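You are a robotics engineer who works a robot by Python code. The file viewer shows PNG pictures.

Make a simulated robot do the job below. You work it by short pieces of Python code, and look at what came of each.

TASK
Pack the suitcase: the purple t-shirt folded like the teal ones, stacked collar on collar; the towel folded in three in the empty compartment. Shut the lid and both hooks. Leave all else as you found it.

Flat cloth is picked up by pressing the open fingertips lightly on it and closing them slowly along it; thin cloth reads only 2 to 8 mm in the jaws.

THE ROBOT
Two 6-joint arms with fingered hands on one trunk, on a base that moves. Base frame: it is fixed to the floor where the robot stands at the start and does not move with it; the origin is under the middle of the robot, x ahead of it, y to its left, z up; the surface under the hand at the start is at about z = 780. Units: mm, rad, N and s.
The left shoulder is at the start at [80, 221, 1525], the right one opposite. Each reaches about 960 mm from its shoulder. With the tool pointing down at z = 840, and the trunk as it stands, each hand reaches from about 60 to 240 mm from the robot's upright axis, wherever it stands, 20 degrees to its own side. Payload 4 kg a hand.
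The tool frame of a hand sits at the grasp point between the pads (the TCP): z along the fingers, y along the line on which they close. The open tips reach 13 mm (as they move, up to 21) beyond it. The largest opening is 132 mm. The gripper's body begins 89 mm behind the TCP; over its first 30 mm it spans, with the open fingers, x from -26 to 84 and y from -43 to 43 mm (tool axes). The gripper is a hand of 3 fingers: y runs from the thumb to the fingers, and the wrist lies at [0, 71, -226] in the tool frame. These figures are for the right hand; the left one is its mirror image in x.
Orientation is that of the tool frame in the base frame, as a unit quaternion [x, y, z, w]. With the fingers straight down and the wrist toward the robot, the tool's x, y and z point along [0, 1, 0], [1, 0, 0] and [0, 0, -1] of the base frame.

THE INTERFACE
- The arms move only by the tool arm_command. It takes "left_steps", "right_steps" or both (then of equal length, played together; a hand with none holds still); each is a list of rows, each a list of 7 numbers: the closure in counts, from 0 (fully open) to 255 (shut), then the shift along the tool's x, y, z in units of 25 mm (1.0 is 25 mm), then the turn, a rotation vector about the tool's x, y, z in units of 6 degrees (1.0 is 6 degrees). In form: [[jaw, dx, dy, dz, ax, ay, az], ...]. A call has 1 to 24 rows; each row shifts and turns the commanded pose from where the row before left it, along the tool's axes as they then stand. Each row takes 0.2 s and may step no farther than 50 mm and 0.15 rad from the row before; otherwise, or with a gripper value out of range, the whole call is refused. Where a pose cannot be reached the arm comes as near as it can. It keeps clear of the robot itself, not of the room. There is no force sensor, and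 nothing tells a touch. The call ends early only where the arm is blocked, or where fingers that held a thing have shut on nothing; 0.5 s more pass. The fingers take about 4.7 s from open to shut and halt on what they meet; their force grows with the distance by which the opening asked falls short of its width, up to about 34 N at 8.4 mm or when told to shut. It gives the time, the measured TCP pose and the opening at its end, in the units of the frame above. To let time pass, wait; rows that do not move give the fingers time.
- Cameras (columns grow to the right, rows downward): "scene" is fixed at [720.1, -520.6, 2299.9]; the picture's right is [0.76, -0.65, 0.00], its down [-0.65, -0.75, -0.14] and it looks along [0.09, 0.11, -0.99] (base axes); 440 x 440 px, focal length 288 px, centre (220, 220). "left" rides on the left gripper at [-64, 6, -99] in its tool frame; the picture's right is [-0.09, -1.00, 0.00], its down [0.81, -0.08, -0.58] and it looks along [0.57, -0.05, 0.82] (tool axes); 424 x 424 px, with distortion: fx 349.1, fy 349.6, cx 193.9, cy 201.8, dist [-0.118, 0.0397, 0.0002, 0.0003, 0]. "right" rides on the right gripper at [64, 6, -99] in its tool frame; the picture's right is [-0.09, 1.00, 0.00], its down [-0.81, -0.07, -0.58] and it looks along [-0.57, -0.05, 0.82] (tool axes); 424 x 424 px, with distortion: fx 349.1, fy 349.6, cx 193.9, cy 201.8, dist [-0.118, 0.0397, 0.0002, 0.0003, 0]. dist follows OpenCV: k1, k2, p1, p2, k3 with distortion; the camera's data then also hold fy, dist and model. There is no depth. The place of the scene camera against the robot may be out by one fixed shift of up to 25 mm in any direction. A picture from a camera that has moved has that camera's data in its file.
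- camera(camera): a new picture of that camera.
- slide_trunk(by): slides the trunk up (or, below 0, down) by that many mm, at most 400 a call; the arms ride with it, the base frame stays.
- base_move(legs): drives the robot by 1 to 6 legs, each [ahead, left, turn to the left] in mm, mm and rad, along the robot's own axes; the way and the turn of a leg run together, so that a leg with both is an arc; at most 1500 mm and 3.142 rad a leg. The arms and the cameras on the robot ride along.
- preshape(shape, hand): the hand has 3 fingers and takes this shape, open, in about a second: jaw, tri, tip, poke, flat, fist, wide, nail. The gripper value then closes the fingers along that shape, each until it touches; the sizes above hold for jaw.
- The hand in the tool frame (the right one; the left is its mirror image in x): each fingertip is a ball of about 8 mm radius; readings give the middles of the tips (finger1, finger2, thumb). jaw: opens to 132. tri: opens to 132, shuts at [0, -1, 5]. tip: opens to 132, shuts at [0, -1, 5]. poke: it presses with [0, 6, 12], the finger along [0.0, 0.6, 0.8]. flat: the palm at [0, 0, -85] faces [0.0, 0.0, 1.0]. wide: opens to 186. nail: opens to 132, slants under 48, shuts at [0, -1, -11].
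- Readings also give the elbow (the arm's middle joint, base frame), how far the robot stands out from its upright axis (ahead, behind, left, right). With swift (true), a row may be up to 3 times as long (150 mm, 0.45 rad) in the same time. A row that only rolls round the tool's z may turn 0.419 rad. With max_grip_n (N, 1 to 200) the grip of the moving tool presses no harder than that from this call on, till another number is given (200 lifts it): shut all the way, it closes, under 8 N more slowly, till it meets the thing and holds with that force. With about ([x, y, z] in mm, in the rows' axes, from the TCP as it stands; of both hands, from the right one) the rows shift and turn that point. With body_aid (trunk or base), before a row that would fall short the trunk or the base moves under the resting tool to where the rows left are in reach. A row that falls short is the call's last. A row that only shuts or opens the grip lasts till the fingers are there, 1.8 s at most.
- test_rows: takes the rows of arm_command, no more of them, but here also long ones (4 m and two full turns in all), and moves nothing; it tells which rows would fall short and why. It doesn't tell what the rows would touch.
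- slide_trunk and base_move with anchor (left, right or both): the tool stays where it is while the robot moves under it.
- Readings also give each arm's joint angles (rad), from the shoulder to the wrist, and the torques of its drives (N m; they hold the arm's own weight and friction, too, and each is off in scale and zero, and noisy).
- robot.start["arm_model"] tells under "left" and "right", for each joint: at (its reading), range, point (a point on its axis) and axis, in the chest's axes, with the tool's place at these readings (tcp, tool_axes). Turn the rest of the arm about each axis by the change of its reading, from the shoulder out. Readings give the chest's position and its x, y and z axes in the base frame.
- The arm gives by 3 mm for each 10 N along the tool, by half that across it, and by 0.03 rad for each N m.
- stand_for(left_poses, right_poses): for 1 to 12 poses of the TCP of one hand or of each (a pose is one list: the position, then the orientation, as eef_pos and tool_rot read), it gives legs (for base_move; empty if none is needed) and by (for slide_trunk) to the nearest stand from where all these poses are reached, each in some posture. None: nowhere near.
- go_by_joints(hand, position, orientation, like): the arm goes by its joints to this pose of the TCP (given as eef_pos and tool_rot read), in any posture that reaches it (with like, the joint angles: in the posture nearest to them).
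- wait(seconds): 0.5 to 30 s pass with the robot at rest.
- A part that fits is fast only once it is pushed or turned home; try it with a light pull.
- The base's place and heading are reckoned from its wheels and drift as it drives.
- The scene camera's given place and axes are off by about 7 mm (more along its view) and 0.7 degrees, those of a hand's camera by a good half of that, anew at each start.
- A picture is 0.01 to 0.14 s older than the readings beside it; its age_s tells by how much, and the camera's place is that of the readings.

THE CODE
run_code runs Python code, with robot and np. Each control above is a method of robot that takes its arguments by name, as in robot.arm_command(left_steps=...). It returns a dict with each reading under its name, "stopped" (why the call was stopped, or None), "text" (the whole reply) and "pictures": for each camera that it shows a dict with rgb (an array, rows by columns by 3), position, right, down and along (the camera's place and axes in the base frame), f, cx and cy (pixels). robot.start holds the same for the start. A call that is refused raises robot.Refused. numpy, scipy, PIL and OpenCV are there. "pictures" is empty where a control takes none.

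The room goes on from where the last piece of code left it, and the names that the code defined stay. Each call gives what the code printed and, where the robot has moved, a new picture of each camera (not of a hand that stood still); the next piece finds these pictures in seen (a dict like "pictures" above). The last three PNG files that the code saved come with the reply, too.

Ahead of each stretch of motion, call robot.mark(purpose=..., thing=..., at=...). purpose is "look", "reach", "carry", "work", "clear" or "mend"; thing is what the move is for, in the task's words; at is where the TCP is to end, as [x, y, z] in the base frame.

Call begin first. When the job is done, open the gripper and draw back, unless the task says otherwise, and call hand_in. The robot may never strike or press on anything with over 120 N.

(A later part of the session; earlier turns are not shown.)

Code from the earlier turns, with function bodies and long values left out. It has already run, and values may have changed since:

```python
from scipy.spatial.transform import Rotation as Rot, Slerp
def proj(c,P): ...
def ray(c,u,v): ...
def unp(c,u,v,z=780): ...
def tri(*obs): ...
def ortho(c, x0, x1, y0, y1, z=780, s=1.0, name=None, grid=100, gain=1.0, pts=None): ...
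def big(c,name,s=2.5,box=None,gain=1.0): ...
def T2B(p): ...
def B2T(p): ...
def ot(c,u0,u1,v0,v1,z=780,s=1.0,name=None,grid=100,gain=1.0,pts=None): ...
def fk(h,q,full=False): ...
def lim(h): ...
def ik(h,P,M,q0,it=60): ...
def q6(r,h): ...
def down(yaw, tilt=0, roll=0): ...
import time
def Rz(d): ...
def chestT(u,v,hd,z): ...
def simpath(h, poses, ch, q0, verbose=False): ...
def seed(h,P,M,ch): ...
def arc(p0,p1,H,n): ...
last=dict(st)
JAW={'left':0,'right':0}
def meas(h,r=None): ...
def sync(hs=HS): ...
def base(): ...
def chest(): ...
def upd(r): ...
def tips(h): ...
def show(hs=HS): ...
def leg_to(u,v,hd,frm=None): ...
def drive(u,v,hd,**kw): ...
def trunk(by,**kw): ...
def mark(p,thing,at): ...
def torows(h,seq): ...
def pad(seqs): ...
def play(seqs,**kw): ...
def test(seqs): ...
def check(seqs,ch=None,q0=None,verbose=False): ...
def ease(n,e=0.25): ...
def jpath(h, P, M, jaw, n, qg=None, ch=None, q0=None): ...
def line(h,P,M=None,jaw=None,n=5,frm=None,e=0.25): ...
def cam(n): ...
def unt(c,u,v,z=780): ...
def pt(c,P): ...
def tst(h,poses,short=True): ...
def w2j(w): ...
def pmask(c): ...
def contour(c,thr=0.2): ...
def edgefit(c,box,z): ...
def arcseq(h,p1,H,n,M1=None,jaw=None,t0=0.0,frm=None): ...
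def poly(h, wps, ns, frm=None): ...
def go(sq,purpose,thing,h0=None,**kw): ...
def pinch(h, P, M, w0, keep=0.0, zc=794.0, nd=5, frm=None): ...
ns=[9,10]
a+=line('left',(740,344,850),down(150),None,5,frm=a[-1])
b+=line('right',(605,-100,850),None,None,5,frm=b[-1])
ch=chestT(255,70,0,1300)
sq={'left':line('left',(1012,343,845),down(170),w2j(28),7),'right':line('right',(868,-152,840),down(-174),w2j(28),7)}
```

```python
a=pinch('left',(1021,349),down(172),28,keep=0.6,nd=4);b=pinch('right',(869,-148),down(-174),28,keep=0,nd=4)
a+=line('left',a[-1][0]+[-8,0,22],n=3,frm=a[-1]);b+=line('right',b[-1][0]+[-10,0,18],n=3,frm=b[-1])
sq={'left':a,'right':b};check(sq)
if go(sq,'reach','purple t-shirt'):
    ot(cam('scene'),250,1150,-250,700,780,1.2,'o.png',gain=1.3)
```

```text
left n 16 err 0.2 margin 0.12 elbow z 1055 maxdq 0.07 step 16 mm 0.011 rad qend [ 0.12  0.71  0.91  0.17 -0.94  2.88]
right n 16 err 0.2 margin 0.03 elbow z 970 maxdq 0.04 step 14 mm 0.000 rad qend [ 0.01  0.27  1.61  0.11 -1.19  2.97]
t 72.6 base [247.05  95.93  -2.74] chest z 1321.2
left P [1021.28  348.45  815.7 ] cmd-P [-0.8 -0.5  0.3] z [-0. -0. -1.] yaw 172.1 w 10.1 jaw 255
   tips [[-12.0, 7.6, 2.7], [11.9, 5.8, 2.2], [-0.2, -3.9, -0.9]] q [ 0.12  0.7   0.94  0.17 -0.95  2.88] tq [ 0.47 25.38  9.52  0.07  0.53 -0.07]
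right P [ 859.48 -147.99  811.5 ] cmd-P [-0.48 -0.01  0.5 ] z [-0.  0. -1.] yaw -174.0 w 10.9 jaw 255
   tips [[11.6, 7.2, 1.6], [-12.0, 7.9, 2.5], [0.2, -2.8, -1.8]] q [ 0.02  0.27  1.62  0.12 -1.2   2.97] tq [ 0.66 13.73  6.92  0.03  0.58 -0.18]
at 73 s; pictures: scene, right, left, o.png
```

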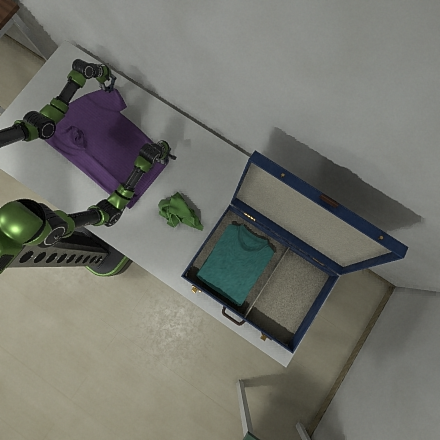

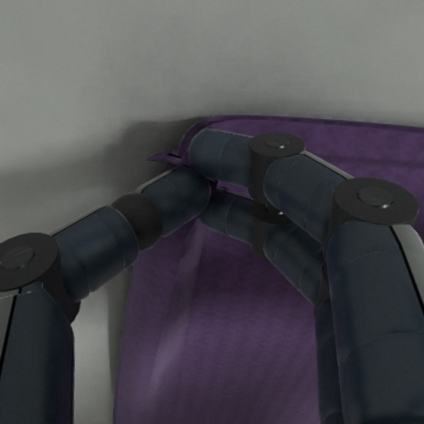

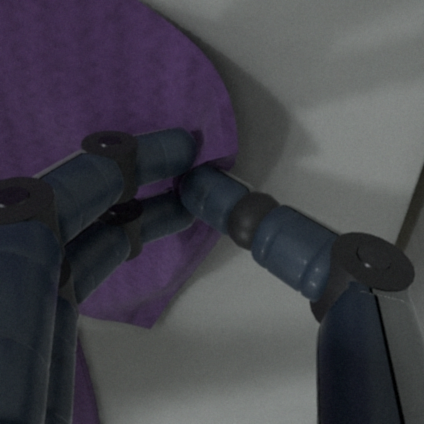

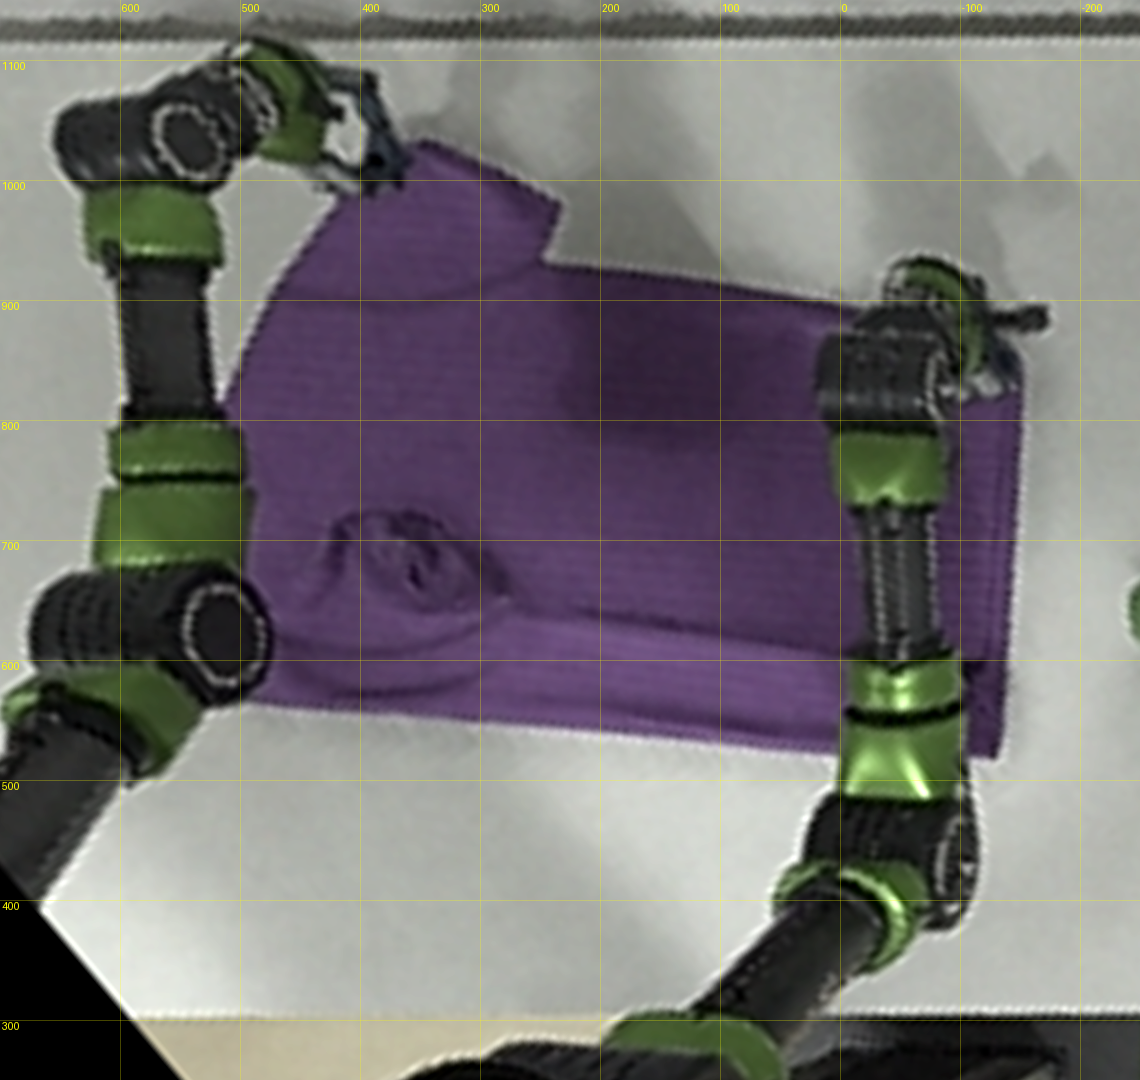

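```python
big(cam('right'),'a.png',5,box=(100,80,300,280),gain=2.8);big(cam('left'),'b.png',5,box=(100,80,300,280),gain=2.8)
```

```text
at 73 s; pictures: a.png, b.png
```

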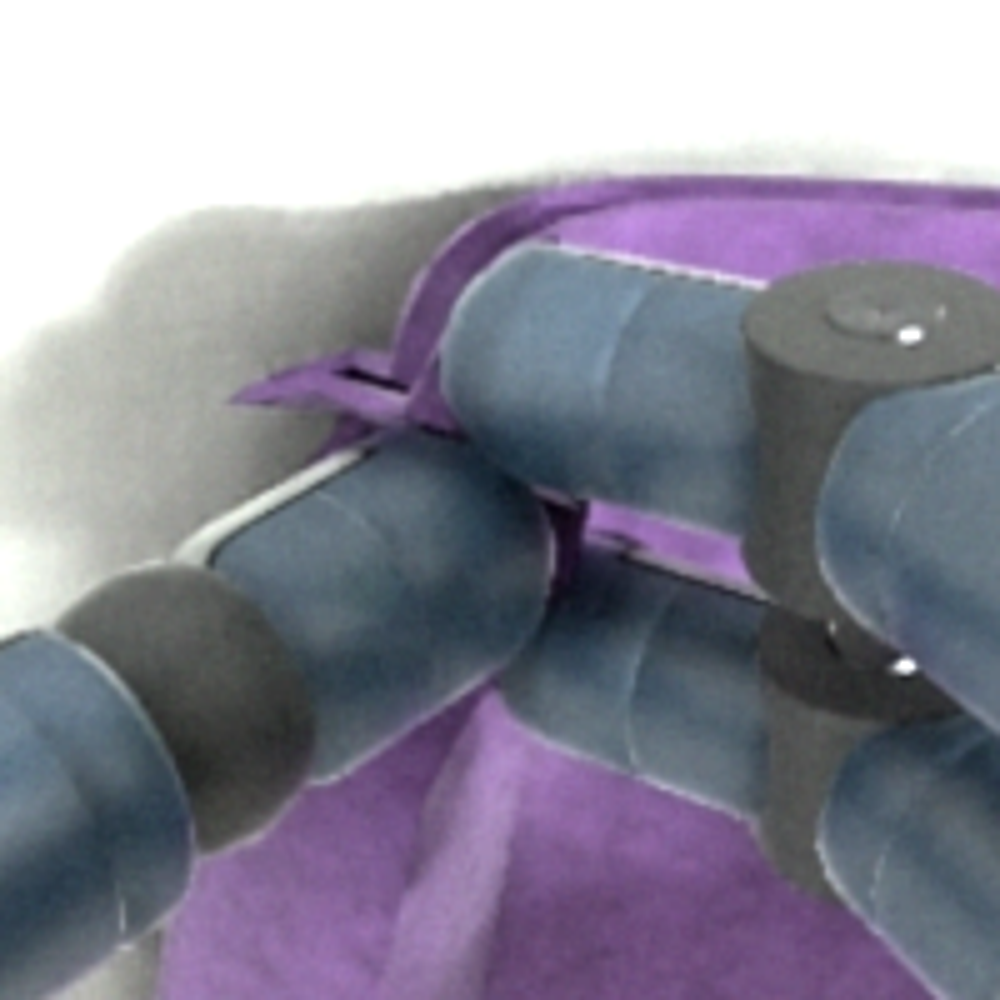

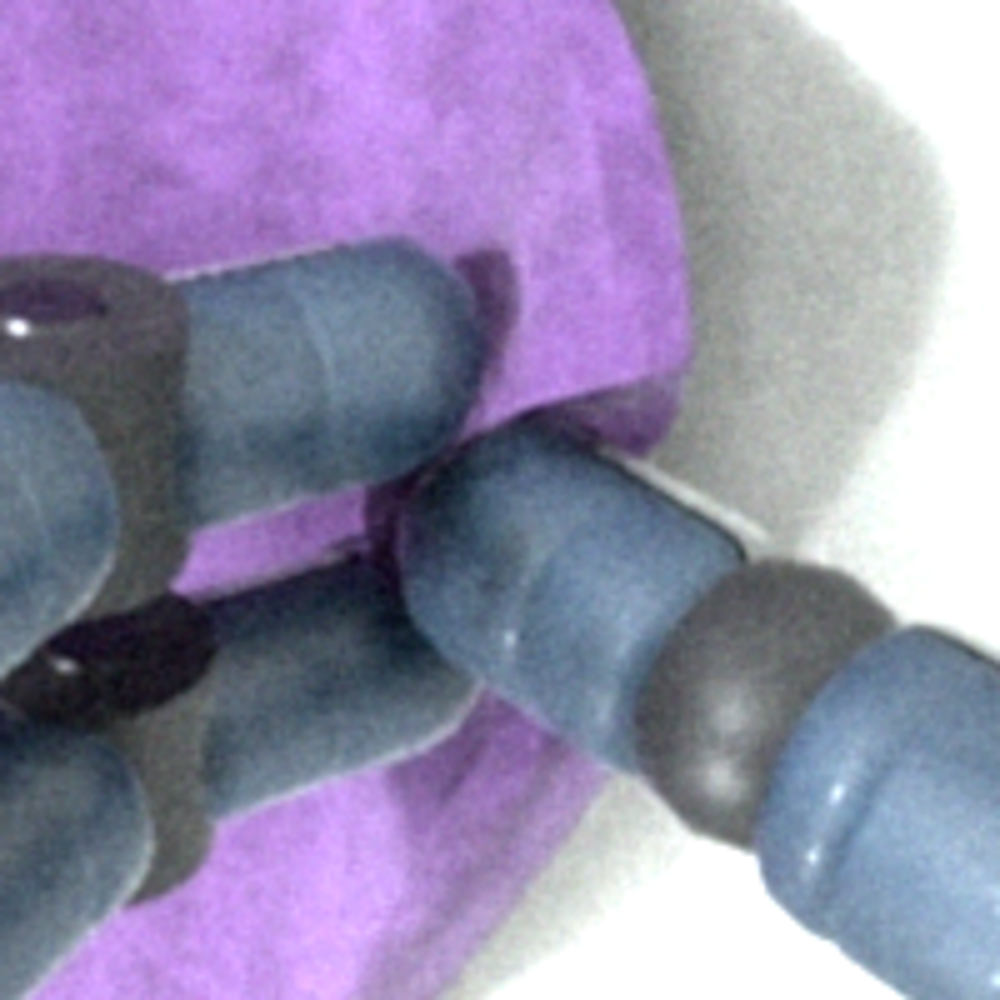

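```python
ns=[10,6]
sq={'left':poly('left',[((847,360,984),down(168),None),((745,367,882),down(160),None)],ns),
    'right':poly('right',[((808,-143,853),down(-172),None),((780,-140,825),None,None)],ns)}
check(sq)
if go(sq,'work','purple t-shirt'):
    ot(cam('scene'),250,1150,-250,700,780,1.2,'o.png',gain=1.3)
```

```text
left n 16 err 0.2 margin 0.10 elbow z 948 maxdq 0.15 step 29 mm 0.028 rad qend [ 0.27  0.03  2.14  0.36 -1.55  2.68]
right n 16 err 0.1 margin 0.03 elbow z 950 maxdq 0.03 step 8 mm 0.004 rad qend [ 0.01  0.08  1.9   0.13 -1.29  2.95]
t 76.3 base [247.05  95.93  -2.74] chest z 1321.2
left P [745.58 367.35 881.6 ] cmd-P [-0.58 -0.35  0.4 ] z [-0. -0. -1.] yaw 160.1 w 10.1 jaw 255
   tips [[-12.0, 7.6, 2.7], [11.9, 5.8, 2.2], [-0.2, -3.9, -0.9]] q [ 0.27  0.02  2.15  0.36 -1.55  2.68] tq [ 1.04 10.51  8.12  0.24  0.45 -0.07]
right P [ 780.16 -139.58  825.5 ] cmd-P [-0.16 -0.42 -0.5 ] z [ 0.  0. -1.] yaw -172.2 w 10.8 jaw 255
   tips [[11.6, 7.2, 1.6], [-12.0, 7.9, 2.5], [0.2, -2.8, -1.8]] q [ 0.01  0.07  1.91  0.13 -1.29  2.96] tq [-0.36  9.92  7.4   0.08  0.73 -0.07]
at 77 s; pictures: scene, right, left, o.png
```

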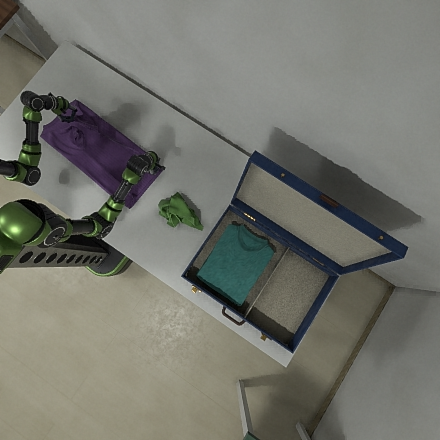

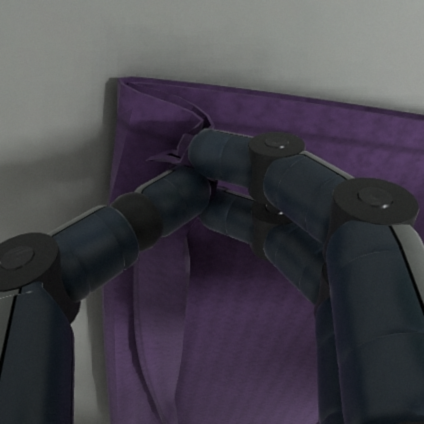

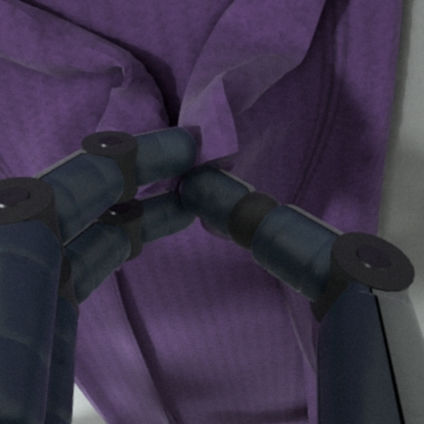

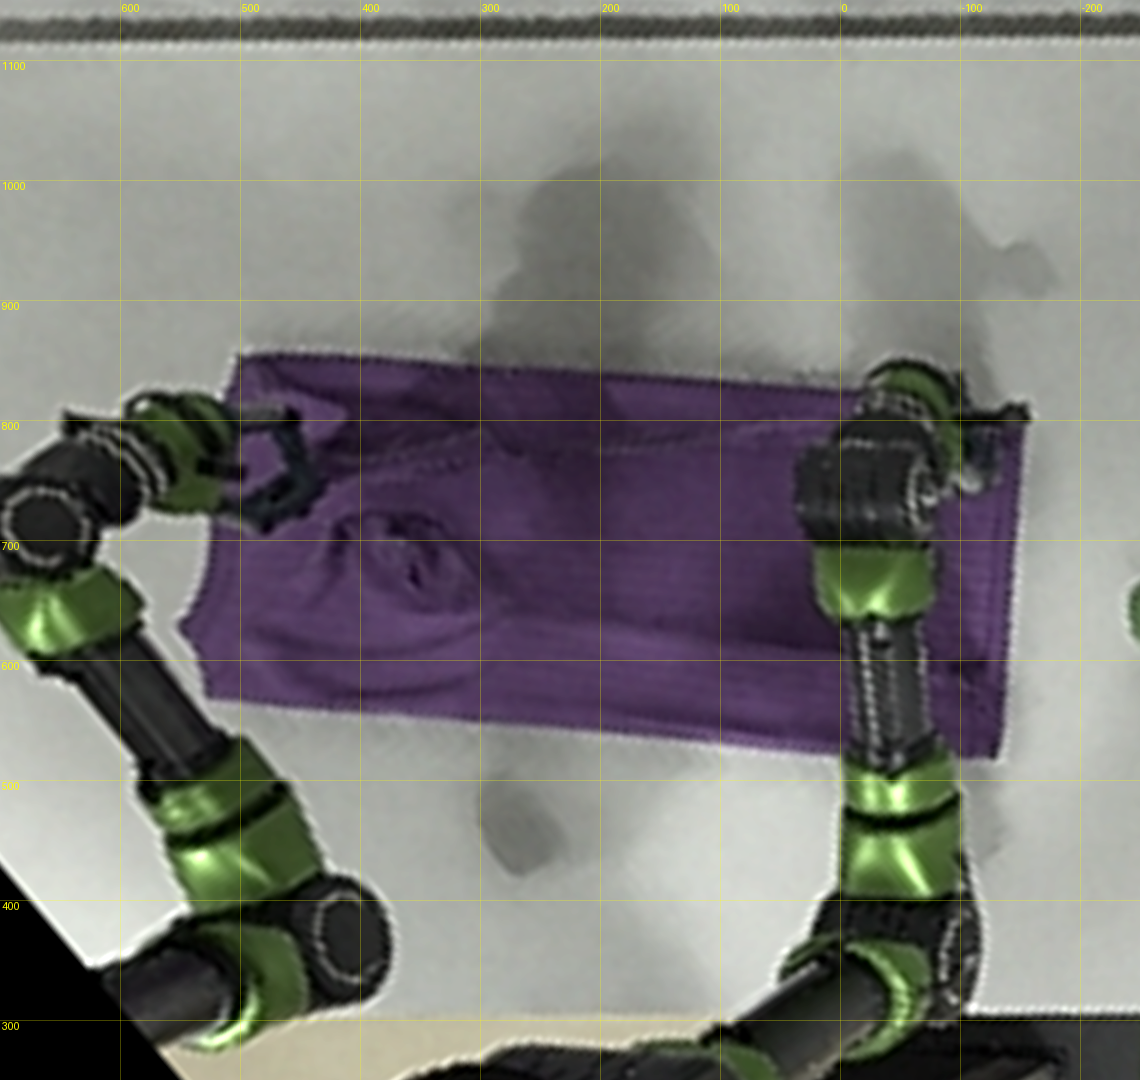

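```python
ns=[4,9]
sq={'left':poly('left',[((722,369,905),down(160),None),((622,375,806),down(155),None)],ns),
    'right':poly('right',[((754,-138,846),down(-171),None),((710,-135,802),down(-170),None)],ns)}
check(sq)
if go(sq,'work','purple t-shirt'):
    ot(cam('scene'),250,1150,-250,700,780,1.2,'o.png',gain=1.3)
```

```text
left n 13 err 0.1 margin 0.30 elbow z 945 maxdq 0.05 step 19 mm 0.012 rad qend [ 0.43 -0.35  2.25  0.5  -1.41  2.36]
right n 13 err 0.1 margin 0.05 elbow z 944 maxdq 0.04 step 10 mm 0.005 rad qend [ 0.01 -0.12  2.04  0.16 -1.25  2.91]
t 79.8 base [247.05  95.93  -2.74] chest z 1321.2
left P [622.31 374.81 805.3 ] cmd-P [-0.31  0.19  0.7 ] z [-0. -0. -1.] yaw 155.2 w 10.0 jaw 255
   tips [[-12.0, 7.6, 2.7], [11.9, 5.8, 2.2], [-0.2, -3.9, -0.9]] q [ 0.43 -0.36  2.26  0.5  -1.4   2.37] tq [ 0.46  2.77  8.54  0.16  0.43 -0.04]
right P [ 710.28 -134.93  802.6 ] cmd-P [-0.28 -0.07 -0.6 ] z [ 0.  0. -1.] yaw -170.3 w 10.8 jaw 255
   tips [[11.6, 7.2, 1.6], [-12.0, 7.9, 2.5], [0.2, -2.8, -1.8]] q [ 0.02 -0.12  2.05  0.16 -1.25  2.91] tq [-0.56  6.77  7.31  0.13  0.78 -0.09]
at 80 s; pictures: scene, right, left, o.png
```

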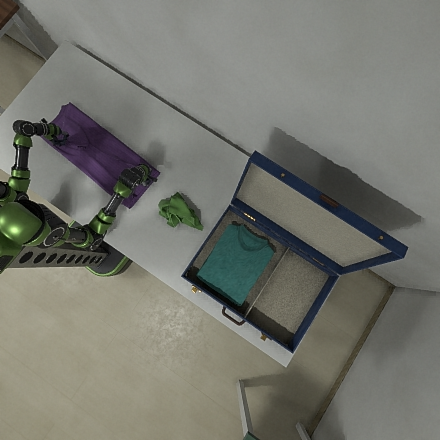

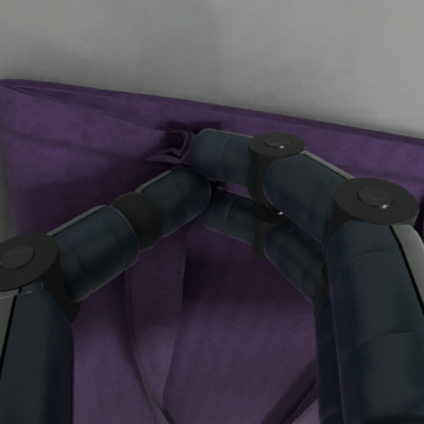

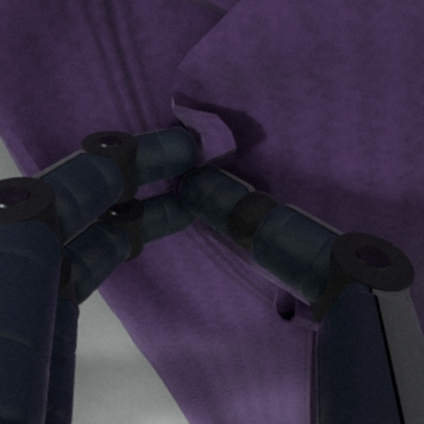

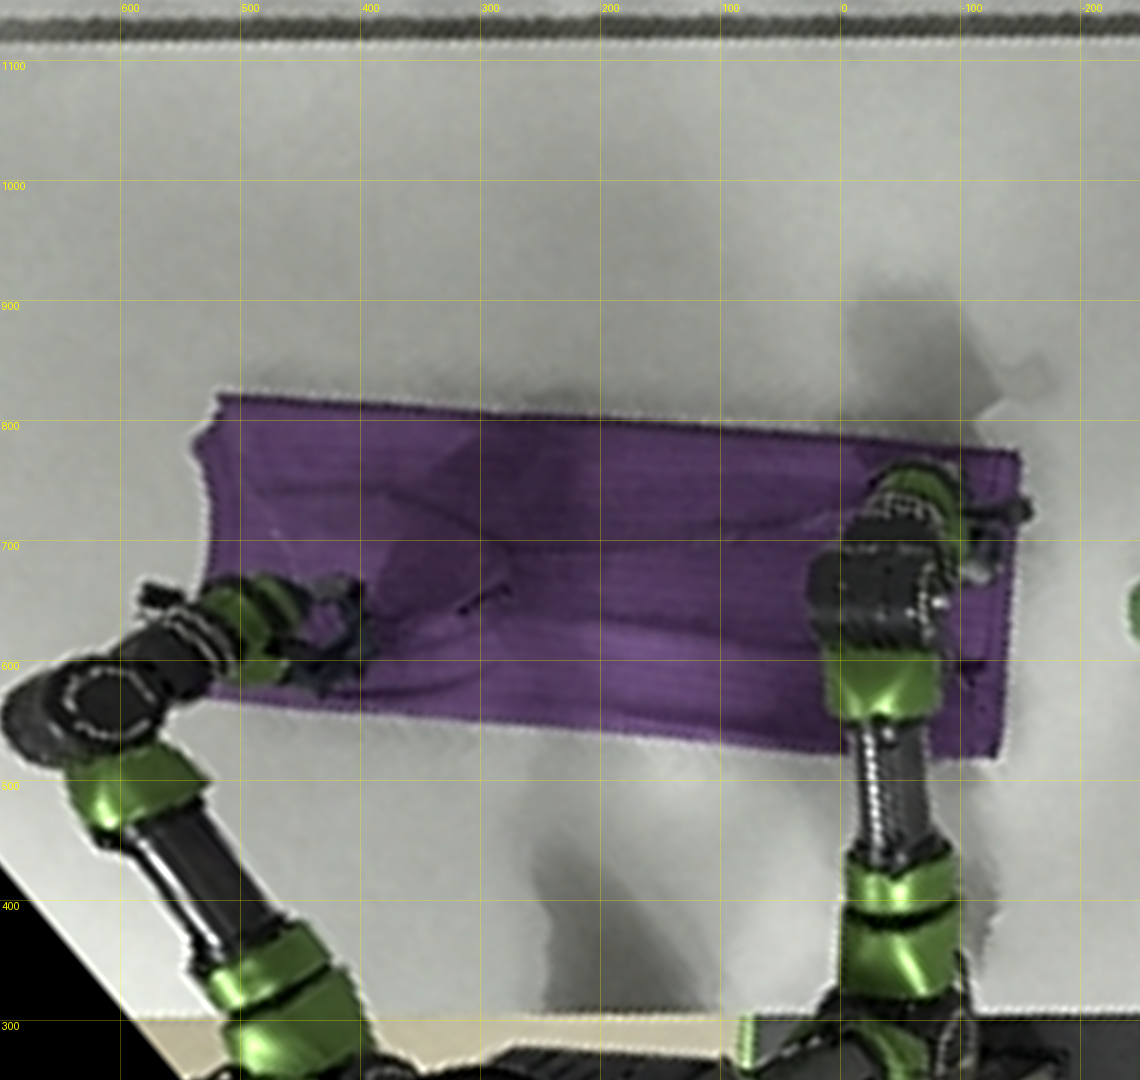

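```python
a=line('left',(618,376,805),None,w2j(26),5,e=0);b=line('right',(702,-135,802),None,w2j(26),5,e=0)
a+=line('left',(630,376,875),down(140),w2j(36),5,frm=a[-1]);b+=line('right',(702,-135,875),down(-160),w2j(36),5,frm=b[-1])
sq={'left':a,'right':b};check(sq)
if go(sq,'clear','purple t-shirt'):
    ot(cam('scene'),250,1150,-250,700,780,1.2,'o.png',gain=1.3)
def segd(p1,q1,p2,q2):
    t=np.linspace(0,1,9)[:,None];A=p1+(q1-p1)*t;B=p2+(q2-p2)*t
    return np.linalg.norm(A[:,None]-B[None],axis=-1).min()
def caps(h,q):
    P,M,pts=fk(h,q,True);sh,el,wr=pts[1][0],pts[2][0],pts[4][0];palm=P-M[:,2]*110
    return [(sh,el,62),(el,wr,50),(wr,wr+1e-3,68),(wr,palm,50),(palm,P-M[:,2]*30,45)]
def clearance(ql,qr):
    A=caps('left',ql);B=caps('right',qr)
    return min(segd(a[0],a[1],b[0],b[1])-a[2]-b[2] for a in A for b in B)
def evalstand(pl,pr,ch,sl,sr):
    try:
        ol=simpath('left',pl,ch,sl);orr=simpath('right',pr,ch,sr)
    except Exception as e: return None
    e=max(x[0] for x in ol+orr);m=min(x[1] for x in ol+orr);ez=min(x[2][2] for x in ol+orr)
    if e>2: return None
    c=min(clearance(x[4],y[4]) for x,y in zip(ol,orr));q1=min(x[4][1] for x in ol+orr);q2=min(x[4][2] for x in ol+orr)
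    return dict(m=m,ez=ez,c=c,q1=q1,q2=q2,q0r=min(x[4][0] for x in orr),q0l=min(x[4][0] for x in ol))
def u0max(hd): 
    a=np.radians(abs(hd));return min(260,305-35-(-52*np.cos(a)+125*np.sin(a)))
F=[(760,-138,797),(772,25,950),(785,187,1105),(797,345,960),(810,500,815)]
N=[(550,-122,797),(562,41,950),(575,203,1105),(587,361,960),(600,516,815)]
tl=[0,-10,-20,-20,-20]
t0=time.time()
for stage,idx in [('1',[0,1,2]),('2',[2,3,4]),('all',[0,1,2,3,4])]:
    res=[]
    for hd in [-60,-45,-30,-15]:
        for v0 in range(0,850,100):
            for cz in [1350,1450,1550]:
                ch=chestT(u0max(hd),v0,hd,cz)
                r=evalstand([(F[i],down(94,tl[i])) for i in idx],[(N[i],down(94,tl[i])) for i in idx],ch,[0,0.3,1.3,0.3,-1.2,2.2],[0,0.3,1.3,-0.3,-1.2,-2.2])
                if r and r['c']>0 and r['m']>0.03: res.append((min(r['m']*300,r['c'],(r['q1']+0.4)*300),hd,v0,cz,{k:round(float(v),2) for k,v in r.items()}))
    print(stage,len(res),time.time()-t0)
    for r in sorted(res,key=lambda x:-x[0])[:8]: print('  ',r[1:])
```

```text
left n 10 err 0.0 margin 0.21 elbow z 947 maxdq 0.09 step 18 mm 0.065 rad qend [ 0.47 -0.21  2.35  0.63 -1.75  2.27]
right n 10 err 0.2 margin 0.09 elbow z 944 maxdq 0.07 step 18 mm 0.043 rad qend [ 0.05 -0.05  2.2   0.28 -1.51  2.77]
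t 82.4 base [247.05  95.93  -2.74] chest z 1321.2
left P [630.45 375.83 874.3 ] cmd-P [-0.45  0.17  0.7 ] z [ 0.01  0.   -1.  ] yaw 140.2 w 34.3 jaw 186
   tips [[-11.9, 25.7, 6.2], [11.2, 24.4, 5.5], [0.3, -26.6, 4.2]] q [ 0.46 -0.23  2.37  0.62 -1.74  2.27] tq [ 1.02  5.3   7.7   0.41  0.38 -0.05]
right P [ 701.98 -134.99  875.5 ] cmd-P [ 0.02 -0.01 -0.5 ] z [ 0. -0. -1.] yaw -160.2 w 35.6 jaw 186
   tips [[11.0, 25.9, 5.3], [-12.8, 25.7, 5.0], [0.4, -27.5, 3.3]] q [ 0.06 -0.06  2.22  0.28 -1.51  2.77] tq [-0.32  7.42  6.66  0.22  0.53 -0.18]
1 0 5.685965299606323
2 3 11.030269145965576
   (-30, 700, 1550, {'m': 0.39, 'ez': 1174.3, 'c': 24.69, 'q1': -0.03, 'q2': 0.75, 'q0r': -0.99, 'q0l': -0.46})
   (-30, 800, 1350, {'m': 0.2, 'ez': 976.64, 'c': 3.74, 'q1': 0.03, 'q2': 0.49, 'q0r': -0.76, 'q0l': -0.54})
   (-15, 600, 1550, {'m': 0.1, 'ez': 1173.29, 'c': 1.3, 'q1': -0.19, 'q2': 0.69, 'q0r': -1.02, 'q0l': -0.61})
all 0 21.227483987808228
at 82 s; pictures: scene, right, left, o.png
```

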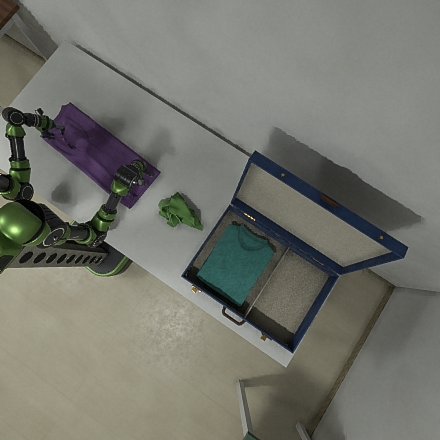

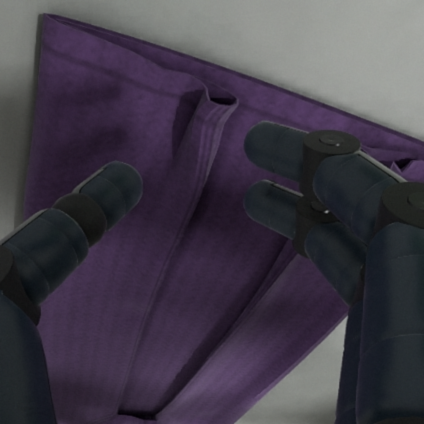

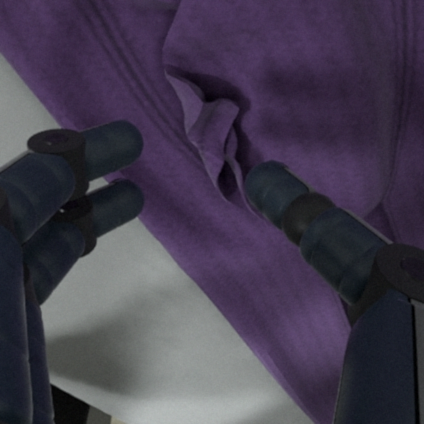

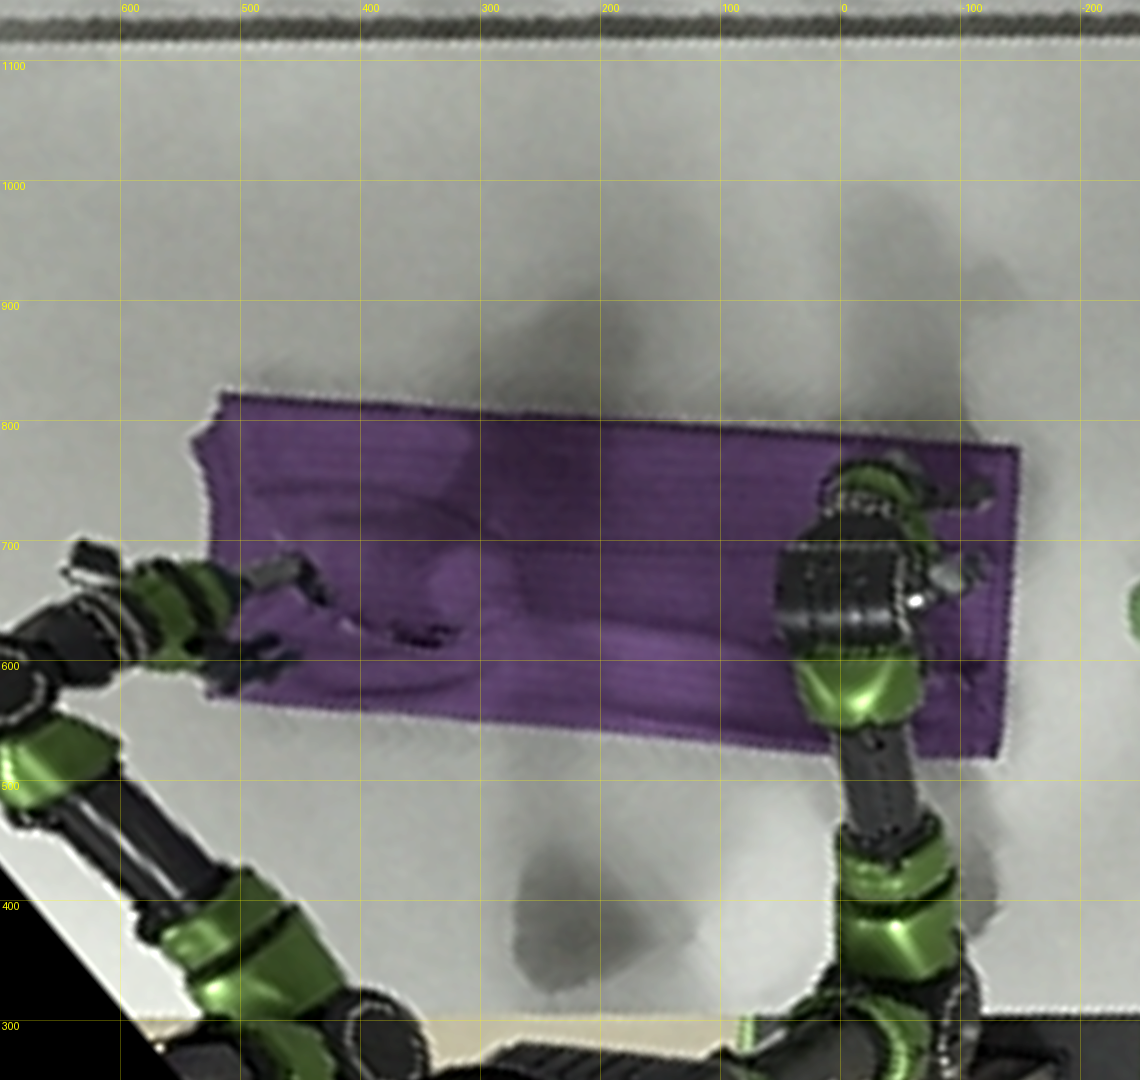

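```python
def tiltv(M,deg,axis):  # turn about a table axis
    return Rot.from_rotvec(np.array(axis,float)*np.radians(deg)).as_matrix()@M
t0=time.time()
allres={}
for yl,yr,tL,tR in [(94,-86,-15,15),(115,-115,0,0),(130,-130,0,0),(110,-130,-20,0),(130,-150,-10,0)]:
  for stage,idx in [('1',[0,1,2]),('2',[2,3,4])]:
    res=[]
    for hd in [-45,-30,-15,0]:
        for v0 in range(-100,750,100):
            for cz in [1400,1475,1550]:
                ch=chestT(u0max(hd),v0,hd,cz);f=[0,.5,1,1,1]
                r=evalstand([(F[i],tiltv(down(yl),tL*f[i],[1,0,0])) for i in idx],[(N[i],tiltv(down(yr),tR*f[i],[1,0,0])) for i in idx],ch,[0,0.3,1.3,0.3,-1.2,2.2],[0,0.3,1.3,0.5,-1.2,1.8])
                if r and r['c']>0 and r['m']>0.03: res.append((min(r['m']*300,r['c'],(r['q1']+0.4)*300),hd,v0,cz,{k:round(float(v),2) for k,v in r.items()}))
    print((yl,yr,tL,tR),stage,len(res),round(time.time()-t0))
    for r in sorted(res,key=lambda x:-x[0])[:4]: print('  ',r[1:])
```

```text
(94, -86, -15, 15) 1 5 6
   (-30, 200, 1475, {'m': 0.13, 'ez': 1098.91, 'c': 47.72, 'q1': -0.04, 'q2': 0.71, 'q0r': -0.8, 'q0l': -0.38})
   (-45, 200, 1475, {'m': 0.06, 'ez': 1101.59, 'c': 17.94, 'q1': 0.02, 'q2': 0.97, 'q0r': -0.97, 'q0l': -0.06})
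   (-15, 100, 1475, {'m': 0.06, 'ez': 1099.88, 'c': 15.24, 'q1': -0.23, 'q2': 0.86, 'q0r': -0.87, 'q0l': -0.52})
   (-30, 100, 1550, {'m': 0.07, 'ez': 1173.91, 'c': 2.16, 'q1': -0.05, 'q2': 0.71, 'q0r': -1.03, 'q0l': -0.25})
(94, -86, -15, 15) 2 4 11
   (-15, 300, 1550, {'m': 0.14, 'ez': 1173.36, 'c': 83.06, 'q1': -0.14, 'q2': 0.6, 'q0r': -1.04, 'q0l': -0.17})
   (0, 200, 1475, {'m': 0.11, 'ez': 1098.31, 'c': 33.05, 'q1': -0.13, 'q2': 0.8, 'q0r': -0.99, 'q0l': -0.23})
   (0, 300, 1550, {'m': 0.12, 'ez': 1175.55, 'c': 94.45, 'q1': -0.31, 'q2': 0.27, 'q0r': -0.86, 'q0l': -0.43})
   (-15, 200, 1475, {'m': 0.17, 'ez': 1101.11, 'c': 13.08, 'q1': 0.02, 'q2': 0.59, 'q0r': -1.17, 'q0l': 0.06})
(115, -115, 0, 0) 1 1 17
   (-30, 200, 1475, {'m': 0.17, 'ez': 1098.26, 'c': 1.86, 'q1': -0.13, 'q2': 0.79, 'q0r': -0.99, 'q0l': -0.43})
(115, -115, 0, 0) 2 8 21
   (-45, 500, 1550, {'m': 0.12, 'ez': 1175.87, 'c': 36.54, 'q1': 0.0, 'q2': 0.66, 'q0r': -1.13, 'q0l': -0.03})
   (-15, 400, 1550, {'m': 0.19, 'ez': 1174.54, 'c': 33.91, 'q1': -0.2, 'q2': 1.07, 'q0r': -1.04, 'q0l': -0.49})
   (-30, 400, 1550, {'m': 0.2, 'ez': 1174.3, 'c': 17.36, 'q1': -0.04, 'q2': 0.83, 'q0r': -1.19, 'q0l': -0.22})
   (-30, 500, 1550, {'m': 0.05, 'ez': 1173.23, 'c': 56.48, 'q1': -0.08, 'q2': 1.09, 'q0r': -0.99, 'q0l': -0.36})
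(130, -130, 0, 0) 1 0 27
(130, -130, 0, 0) 2 0 32
(110, -130, -20, 0) 1 6 37
   (-30, 200, 1475, {'m': 0.11, 'ez': 1098.16, 'c': 42.13, 'q1': -0.17, 'q2': 0.78, 'q0r': -1.03, 'q0l': -0.42})
   (-45, 300, 1400, {'m': 0.09, 'ez': 1036.82, 'c': 66.36, 'q1': 0.16, 'q2': 0.89, 'q0r': -0.93, 'q0l': -0.21})
   (-45, 200, 1400, {'m': 0.1, 'ez': 1026.82, 'c': 18.54, 'q1': 0.02, 'q2': 1.31, 'q0r': -1.15, 'q0l': -0.09})
   (-30, 200, 1400, {'m': 0.06, 'ez': 1023.15, 'c': 45.84, 'q1': -0.14, 'q2': 1.13, 'q0r': -1.03, 'q0l': -0.42})
(110, -130, -20, 0) 2 11 42
   (-45, 500, 1550, {'m': 0.26, 'ez': 1174.47, 'c': 62.38, 'q1': -0.04, 'q2': 0.75, 'q0r': -1.16, 'q0l': 0.1})
   (-30, 500, 1550, {'m': 0.19, 'ez': 1173.2, 'c': 85.17, 'q1': -0.12, 'q2': 1.08, 'q0r': -1.03, 'q0l': -0.25})
   (-45, 600, 1550, {'m': 0.18, 'ez': 1179.63, 'c': 107.98, 'q1': 0.07, 'q2': 0.91, 'q0r': -0.95, 'q0l': -0.06})
   (-45, 700, 1550, {'m': 0.15, 'ez': 1188.34, 'c': 109.84, 'q1': 0.17, 'q2': 0.94, 'q0r': -0.72, 'q0l': -0.17})
(130, -150, -10, 0) 1 0 49
(130, -150, -10, 0) 2 0 54
at 82 s; pictures: none, as the robot has not moved
```

```python
t0=time.time()
OL=[tiltv(down(y),t,[1,0,0]) for y,t in [(100,0),(104,-12),(108,-25),(108,-25),(104,-20)]]
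OR=[tiltv(down(y),t,[1,0,0]) for y,t in [(-100,0),(-108,5),(-118,10),(-112,5),(-105,0)]]
for cz in [1460,1500,1540]:
  for stage,idx,vs in [('1',[0,1,2],range(100,400,40)),('2',[2,3,4],range(300,700,50))]:
    res=[]
    for hd in [-45,-37,-30,-22]:
        for v0 in vs:
            ch=chestT(u0max(hd),v0,hd,cz)
            r=evalstand([(F[i],OL[i]) for i in idx],[(N[i],OR[i]) for i in idx],ch,[0,0.3,1.3,0.3,-1.2,2.2],[0,0.3,1.3,0.5,-1.2,1.8])
            if r and r['c']>0 and r['m']>0.03: res.append((min(r['m']*300,r['c'],(r['q1']+0.4)*300),hd,round(u0max(hd)),v0,{k:round(float(v),2) for k,v in r.items()}))
    print(cz,stage,len(res),round(time.time()-t0))
    for r in sorted(res,key=lambda x:-x[0])[:3]: print('  ',r[1:])
```

```text
1460 1 15 1
   (-37, 236, 260, {'m': 0.24, 'ez': 1086.84, 'c': 76.92, 'q1': 0.04, 'q2': 0.57, 'q0r': -0.82, 'q0l': -0.32})
   (-30, 253, 220, {'m': 0.29, 'ez': 1083.15, 'c': 67.8, 'q1': -0.1, 'q2': 0.71, 'q0r': -0.85, 'q0l': -0.42})
   (-45, 218, 260, {'m': 0.26, 'ez': 1087.54, 'c': 62.21, 'q1': 0.04, 'q2': 0.77, 'q0r': -0.91, 'q0l': -0.14})
1460 2 5 1
   (-30, 253, 400, {'m': 0.06, 'ez': 1083.97, 'c': 21.84, 'q1': -0.07, 'q2': 1.24, 'q0r': -1.16, 'q0l': -0.03})
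   (-45, 218, 450, {'m': 0.06, 'ez': 1084.0, 'c': 21.58, 'q1': -0.07, 'q2': 1.03, 'q0r': -1.21, 'q0l': 0.23})
   (-22, 260, 400, {'m': 0.04, 'ez': 1083.15, 'c': 38.63, 'q1': -0.1, 'q2': 1.35, 'q0r': -1.09, 'q0l': -0.2})
1500 1 11 2
   (-45, 218, 260, {'m': 0.34, 'ez': 1125.06, 'c': 66.67, 'q1': -0.02, 'q2': 0.38, 'q0r': -0.91, 'q0l': -0.14})
   (-37, 236, 220, {'m': 0.38, 'ez': 1124.89, 'c': 60.01, 'q1': -0.03, 'q2': 0.55, 'q0r': -0.92, 'q0l': -0.27})
   (-22, 260, 180, {'m': 0.19, 'ez': 1123.21, 'c': 63.04, 'q1': -0.23, 'q2': 0.23, 'q0r': -0.87, 'q0l': -0.52})
1500 2 10 2
   (-22, 260, 400, {'m': 0.12, 'ez': 1123.2, 'c': 46.64, 'q1': -0.12, 'q2': 1.2, 'q0r': -1.09, 'q0l': -0.2})
   (-30, 253, 400, {'m': 0.14, 'ez': 1123.87, 'c': 31.05, 'q1': -0.08, 'q2': 1.07, 'q0r': -1.16, 'q0l': -0.03})
   (-45, 218, 450, {'m': 0.12, 'ez': 1123.89, 'c': 30.87, 'q1': -0.08, 'q2': 0.82, 'q0r': -1.21, 'q0l': 0.23})
1540 1 6 3
   (-37, 236, 180, {'m': 0.34, 'ez': 1164.03, 'c': 39.4, 'q1': -0.07, 'q2': 0.44, 'q0r': -1.01, 'q0l': -0.22})
   (-30, 253, 140, {'m': 0.29, 'ez': 1163.21, 'c': 29.1, 'q1': -0.12, 'q2': 0.6, 'q0r': -1.05, 'q0l': -0.32})
   (-45, 218, 180, {'m': 0.27, 'ez': 1164.06, 'c': 22.98, 'q1': -0.07, 'q2': 0.66, 'q0r': -1.09, 'q0l': -0.04})
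1540 2 15 4
   (-22, 260, 400, {'m': 0.21, 'ez': 1163.19, 'c': 60.0, 'q1': -0.13, 'q2': 1.01, 'q0r': -1.09, 'q0l': -0.2})
   (-30, 253, 400, {'m': 0.22, 'ez': 1163.89, 'c': 48.03, 'q1': -0.08, 'q2': 0.85, 'q0r': -1.16, 'q0l': -0.03})
   (-45, 218, 450, {'m': 0.19, 'ez': 1163.91, 'c': 47.94, 'q1': -0.08, 'q2': 0.46, 'q0r': -1.21, 'q0l': 0.23})
at 82 s; pictures: none, as the robot has not moved
```

```python
def vmap(ch,P,M):
    cp,cR=chest();R=cR@ch[1].T;return cp+R@(np.array(P,float)-ch[0]),R@M
def vtest(ps,ch,seeds=None,nt=8):
    sq={}
    for h,l in ps.items():
        l=[vmap(ch,*p) for p in l]
        s=jpath(h,*l[0],JAW[h],nt,qg=seeds[h] if seeds else q6(last,h))
        sq[h]=s+[(p,m,JAW[h]) for p,m in l[1:]]
    sq,n=pad(sq)
    t=robot.test_rows(**{h+'_steps':torows(h,s) for h,s in sq.items()})['text']
    return '\n'.join(x[:260] for x in t.split('\n') if 'fingertips' not in x)
SD={'left':[0,0.3,1.3,0.3,-1.2,2.2],'right':[0,0.3,1.3,0.5,-1.2,1.8]}
for idx,ch in [([0,1,2],(236,250,-37,1475)),([2,3,4],(236,470,-37,1540)),([2,3,4],(250,450,-30,1540)),([2,3,4],(236,520,-37,1540))]:
    c=chestT(*ch)
    print(ch,evalstand([(F[i],OL[i]) for i in idx],[(N[i],OR[i]) for i in idx],c,SD['left'],SD['right']))
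    print(vtest({'left':[(F[i],OL[i]) for i in idx],'right':[(N[i],OR[i]) for i in idx]},c,SD))
```

```text
(236, 250, -37, 1475) {'m': np.float64(0.2856233718429739), 'ez': np.float64(1101.185250258597), 'c': np.float64(73.54260062776274), 'q1': np.float64(0.01276729900378101), 'q2': np.float64(0.5167803940742267), 'q0r': np.float64(-0.8433371206217828), 'q0l': np.float64(-0.30592867478254515)}
every row is in reach
(236, 470, -37, 1540) {'m': np.float64(0.1285145235406171), 'ez': np.float64(1164.2261142689363), 'c': np.float64(68.12884682744593), 'q1': np.float64(-0.056248443095489875), 'q2': np.float64(0.8656725738250272), 'q0r': np.float64(-1.094899217294217), 'q0l': np.float64(-0.006338709594896192)}
every row is in reach
(250, 450, -30, 1540) {'m': np.float64(0.13176905551717644), 'ez': np.float64(1163.5555361989454), 'c': np.float64(69.63879682439008), 'q1': np.float64(-0.057642663385896215), 'q2': np.float64(0.9922797004683968), 'q0r': np.float64(-1.0696871659517584), 'q0l': np.float64(-0.12866828236646322)}
every row is in reach
(236, 520, -37, 1540) {'m': np.float64(0.06193878972311473), 'ez': np.float64(1165.4060683302253), 'c': np.float64(91.86083882011678), 'q1': np.float64(-0.011677389244531666), 'q2': np.float64(0.9703422915673963), 'q0r': np.float64(-0.9934493872556697), 'q0l': np.float64(-0.09411942063647617)}
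every row is in reach
at 82 s; pictures: scene
```

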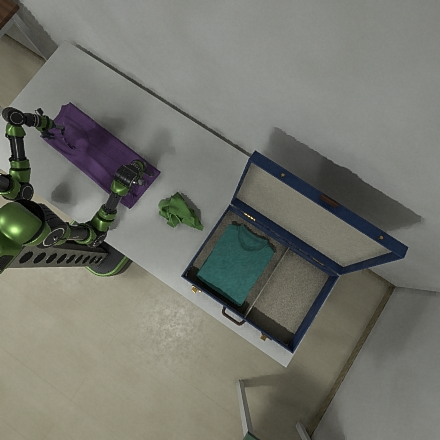

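```python
mark('reach','purple t-shirt',(760,-135,845))
trunk(1475-last['chest position'][2])
drive(236,250,-37);show()
sq={'left':line('left',(762,-132,845),down(98),w2j(34),16),'right':line('right',(552,-118,845),down(-100),w2j(34),16)}
q=check(sq);print('clear',clearance(q['left'],q['right']))
if go(sq,'reach','purple t-shirt'):
    ot(cam('scene'),250,1150,-250,700,780,1.2,'o.png',gain=1.3)
    ot(cam('right'),440,680,-240,0,784,3,'a.png',grid=20,gain=1.8,pts=tips('right'))
    ot(cam('left'),640,880,-250,-10,784,3,'b.png',grid=20,gain=1.8,pts=tips('left'))
```

```text
t 87.0 base [237.97 248.68 -37.52] chest z 1474.7
left P [ 708.37  257.85 1028.  ] cmd-P [0. 0. 0.] z [ 0.  0. -1.] yaw 105.7 w 34.3 jaw 186
   tips [[-11.9, 25.7, 6.2], [11.2, 24.4, 5.5], [0.3, -26.6, 4.2]] q [ 0.46 -0.23  2.37  0.62 -1.74  2.27] tq [ 0.74  4.    8.34  0.34  0.49 -0.05]
right P [ 477.42 -203.4  1028.6 ] cmd-P [0. 0. 0.] z [ 0.  0. -1.] yaw 165.3 w 35.6 jaw 186
   tips [[11.0, 25.9, 5.3], [-12.8, 25.7, 5.0], [0.4, -27.5, 3.3]] q [ 0.05 -0.06  2.22  0.28 -1.51  2.77] tq [ 0.25  6.63  6.33  0.21  0.64 -0.14]
left n 16 err 0.0 margin 0.23 elbow z 1099 maxdq 0.15 step 34 mm 0.011 rad qend [-0.28  0.5   0.9   0.44 -0.82  2.44]
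right n 16 err 0.1 margin 0.23 elbow z 1098 maxdq 0.12 step 17 mm 0.129 rad qend [-0.14  0.14  1.42  0.67 -1.78  1.31]
clear 109.37233729515702
t 90.8 base [238.05 248.97 -37.52] chest z 1474.7
left P [ 761.02 -131.03  844.9 ] cmd-P [ 0.98 -0.97  0.1 ] z [ 0.  0. -1.] yaw 98.0 w 32.8 jaw 190
   tips [[-12.3, 25.1, 5.3], [11.2, 24.4, 5.5], [-0.3, -26.0, 3.8]] q [-0.29  0.48  0.95  0.42 -0.83  2.46] tq [ 0.71 21.76  8.41  0.23  0.42 -0.08]
right P [ 551.61 -116.64  845.9 ] cmd-P [ 0.39 -1.36 -0.9 ] z [-0. -0. -1.] yaw -100.2 w 34.0 jaw 190
   tips [[12.0, 25.1, 5.6], [-11.6, 24.7, 5.5], [-0.1, -24.8, 3.9]] q [-0.14  0.13  1.45  0.67 -1.79  1.32] tq [-0.35 10.64  7.06  0.6   0.08 -0.05]
at 91 s; pictures: scene, right, left, o.png, a.png, b.png
```

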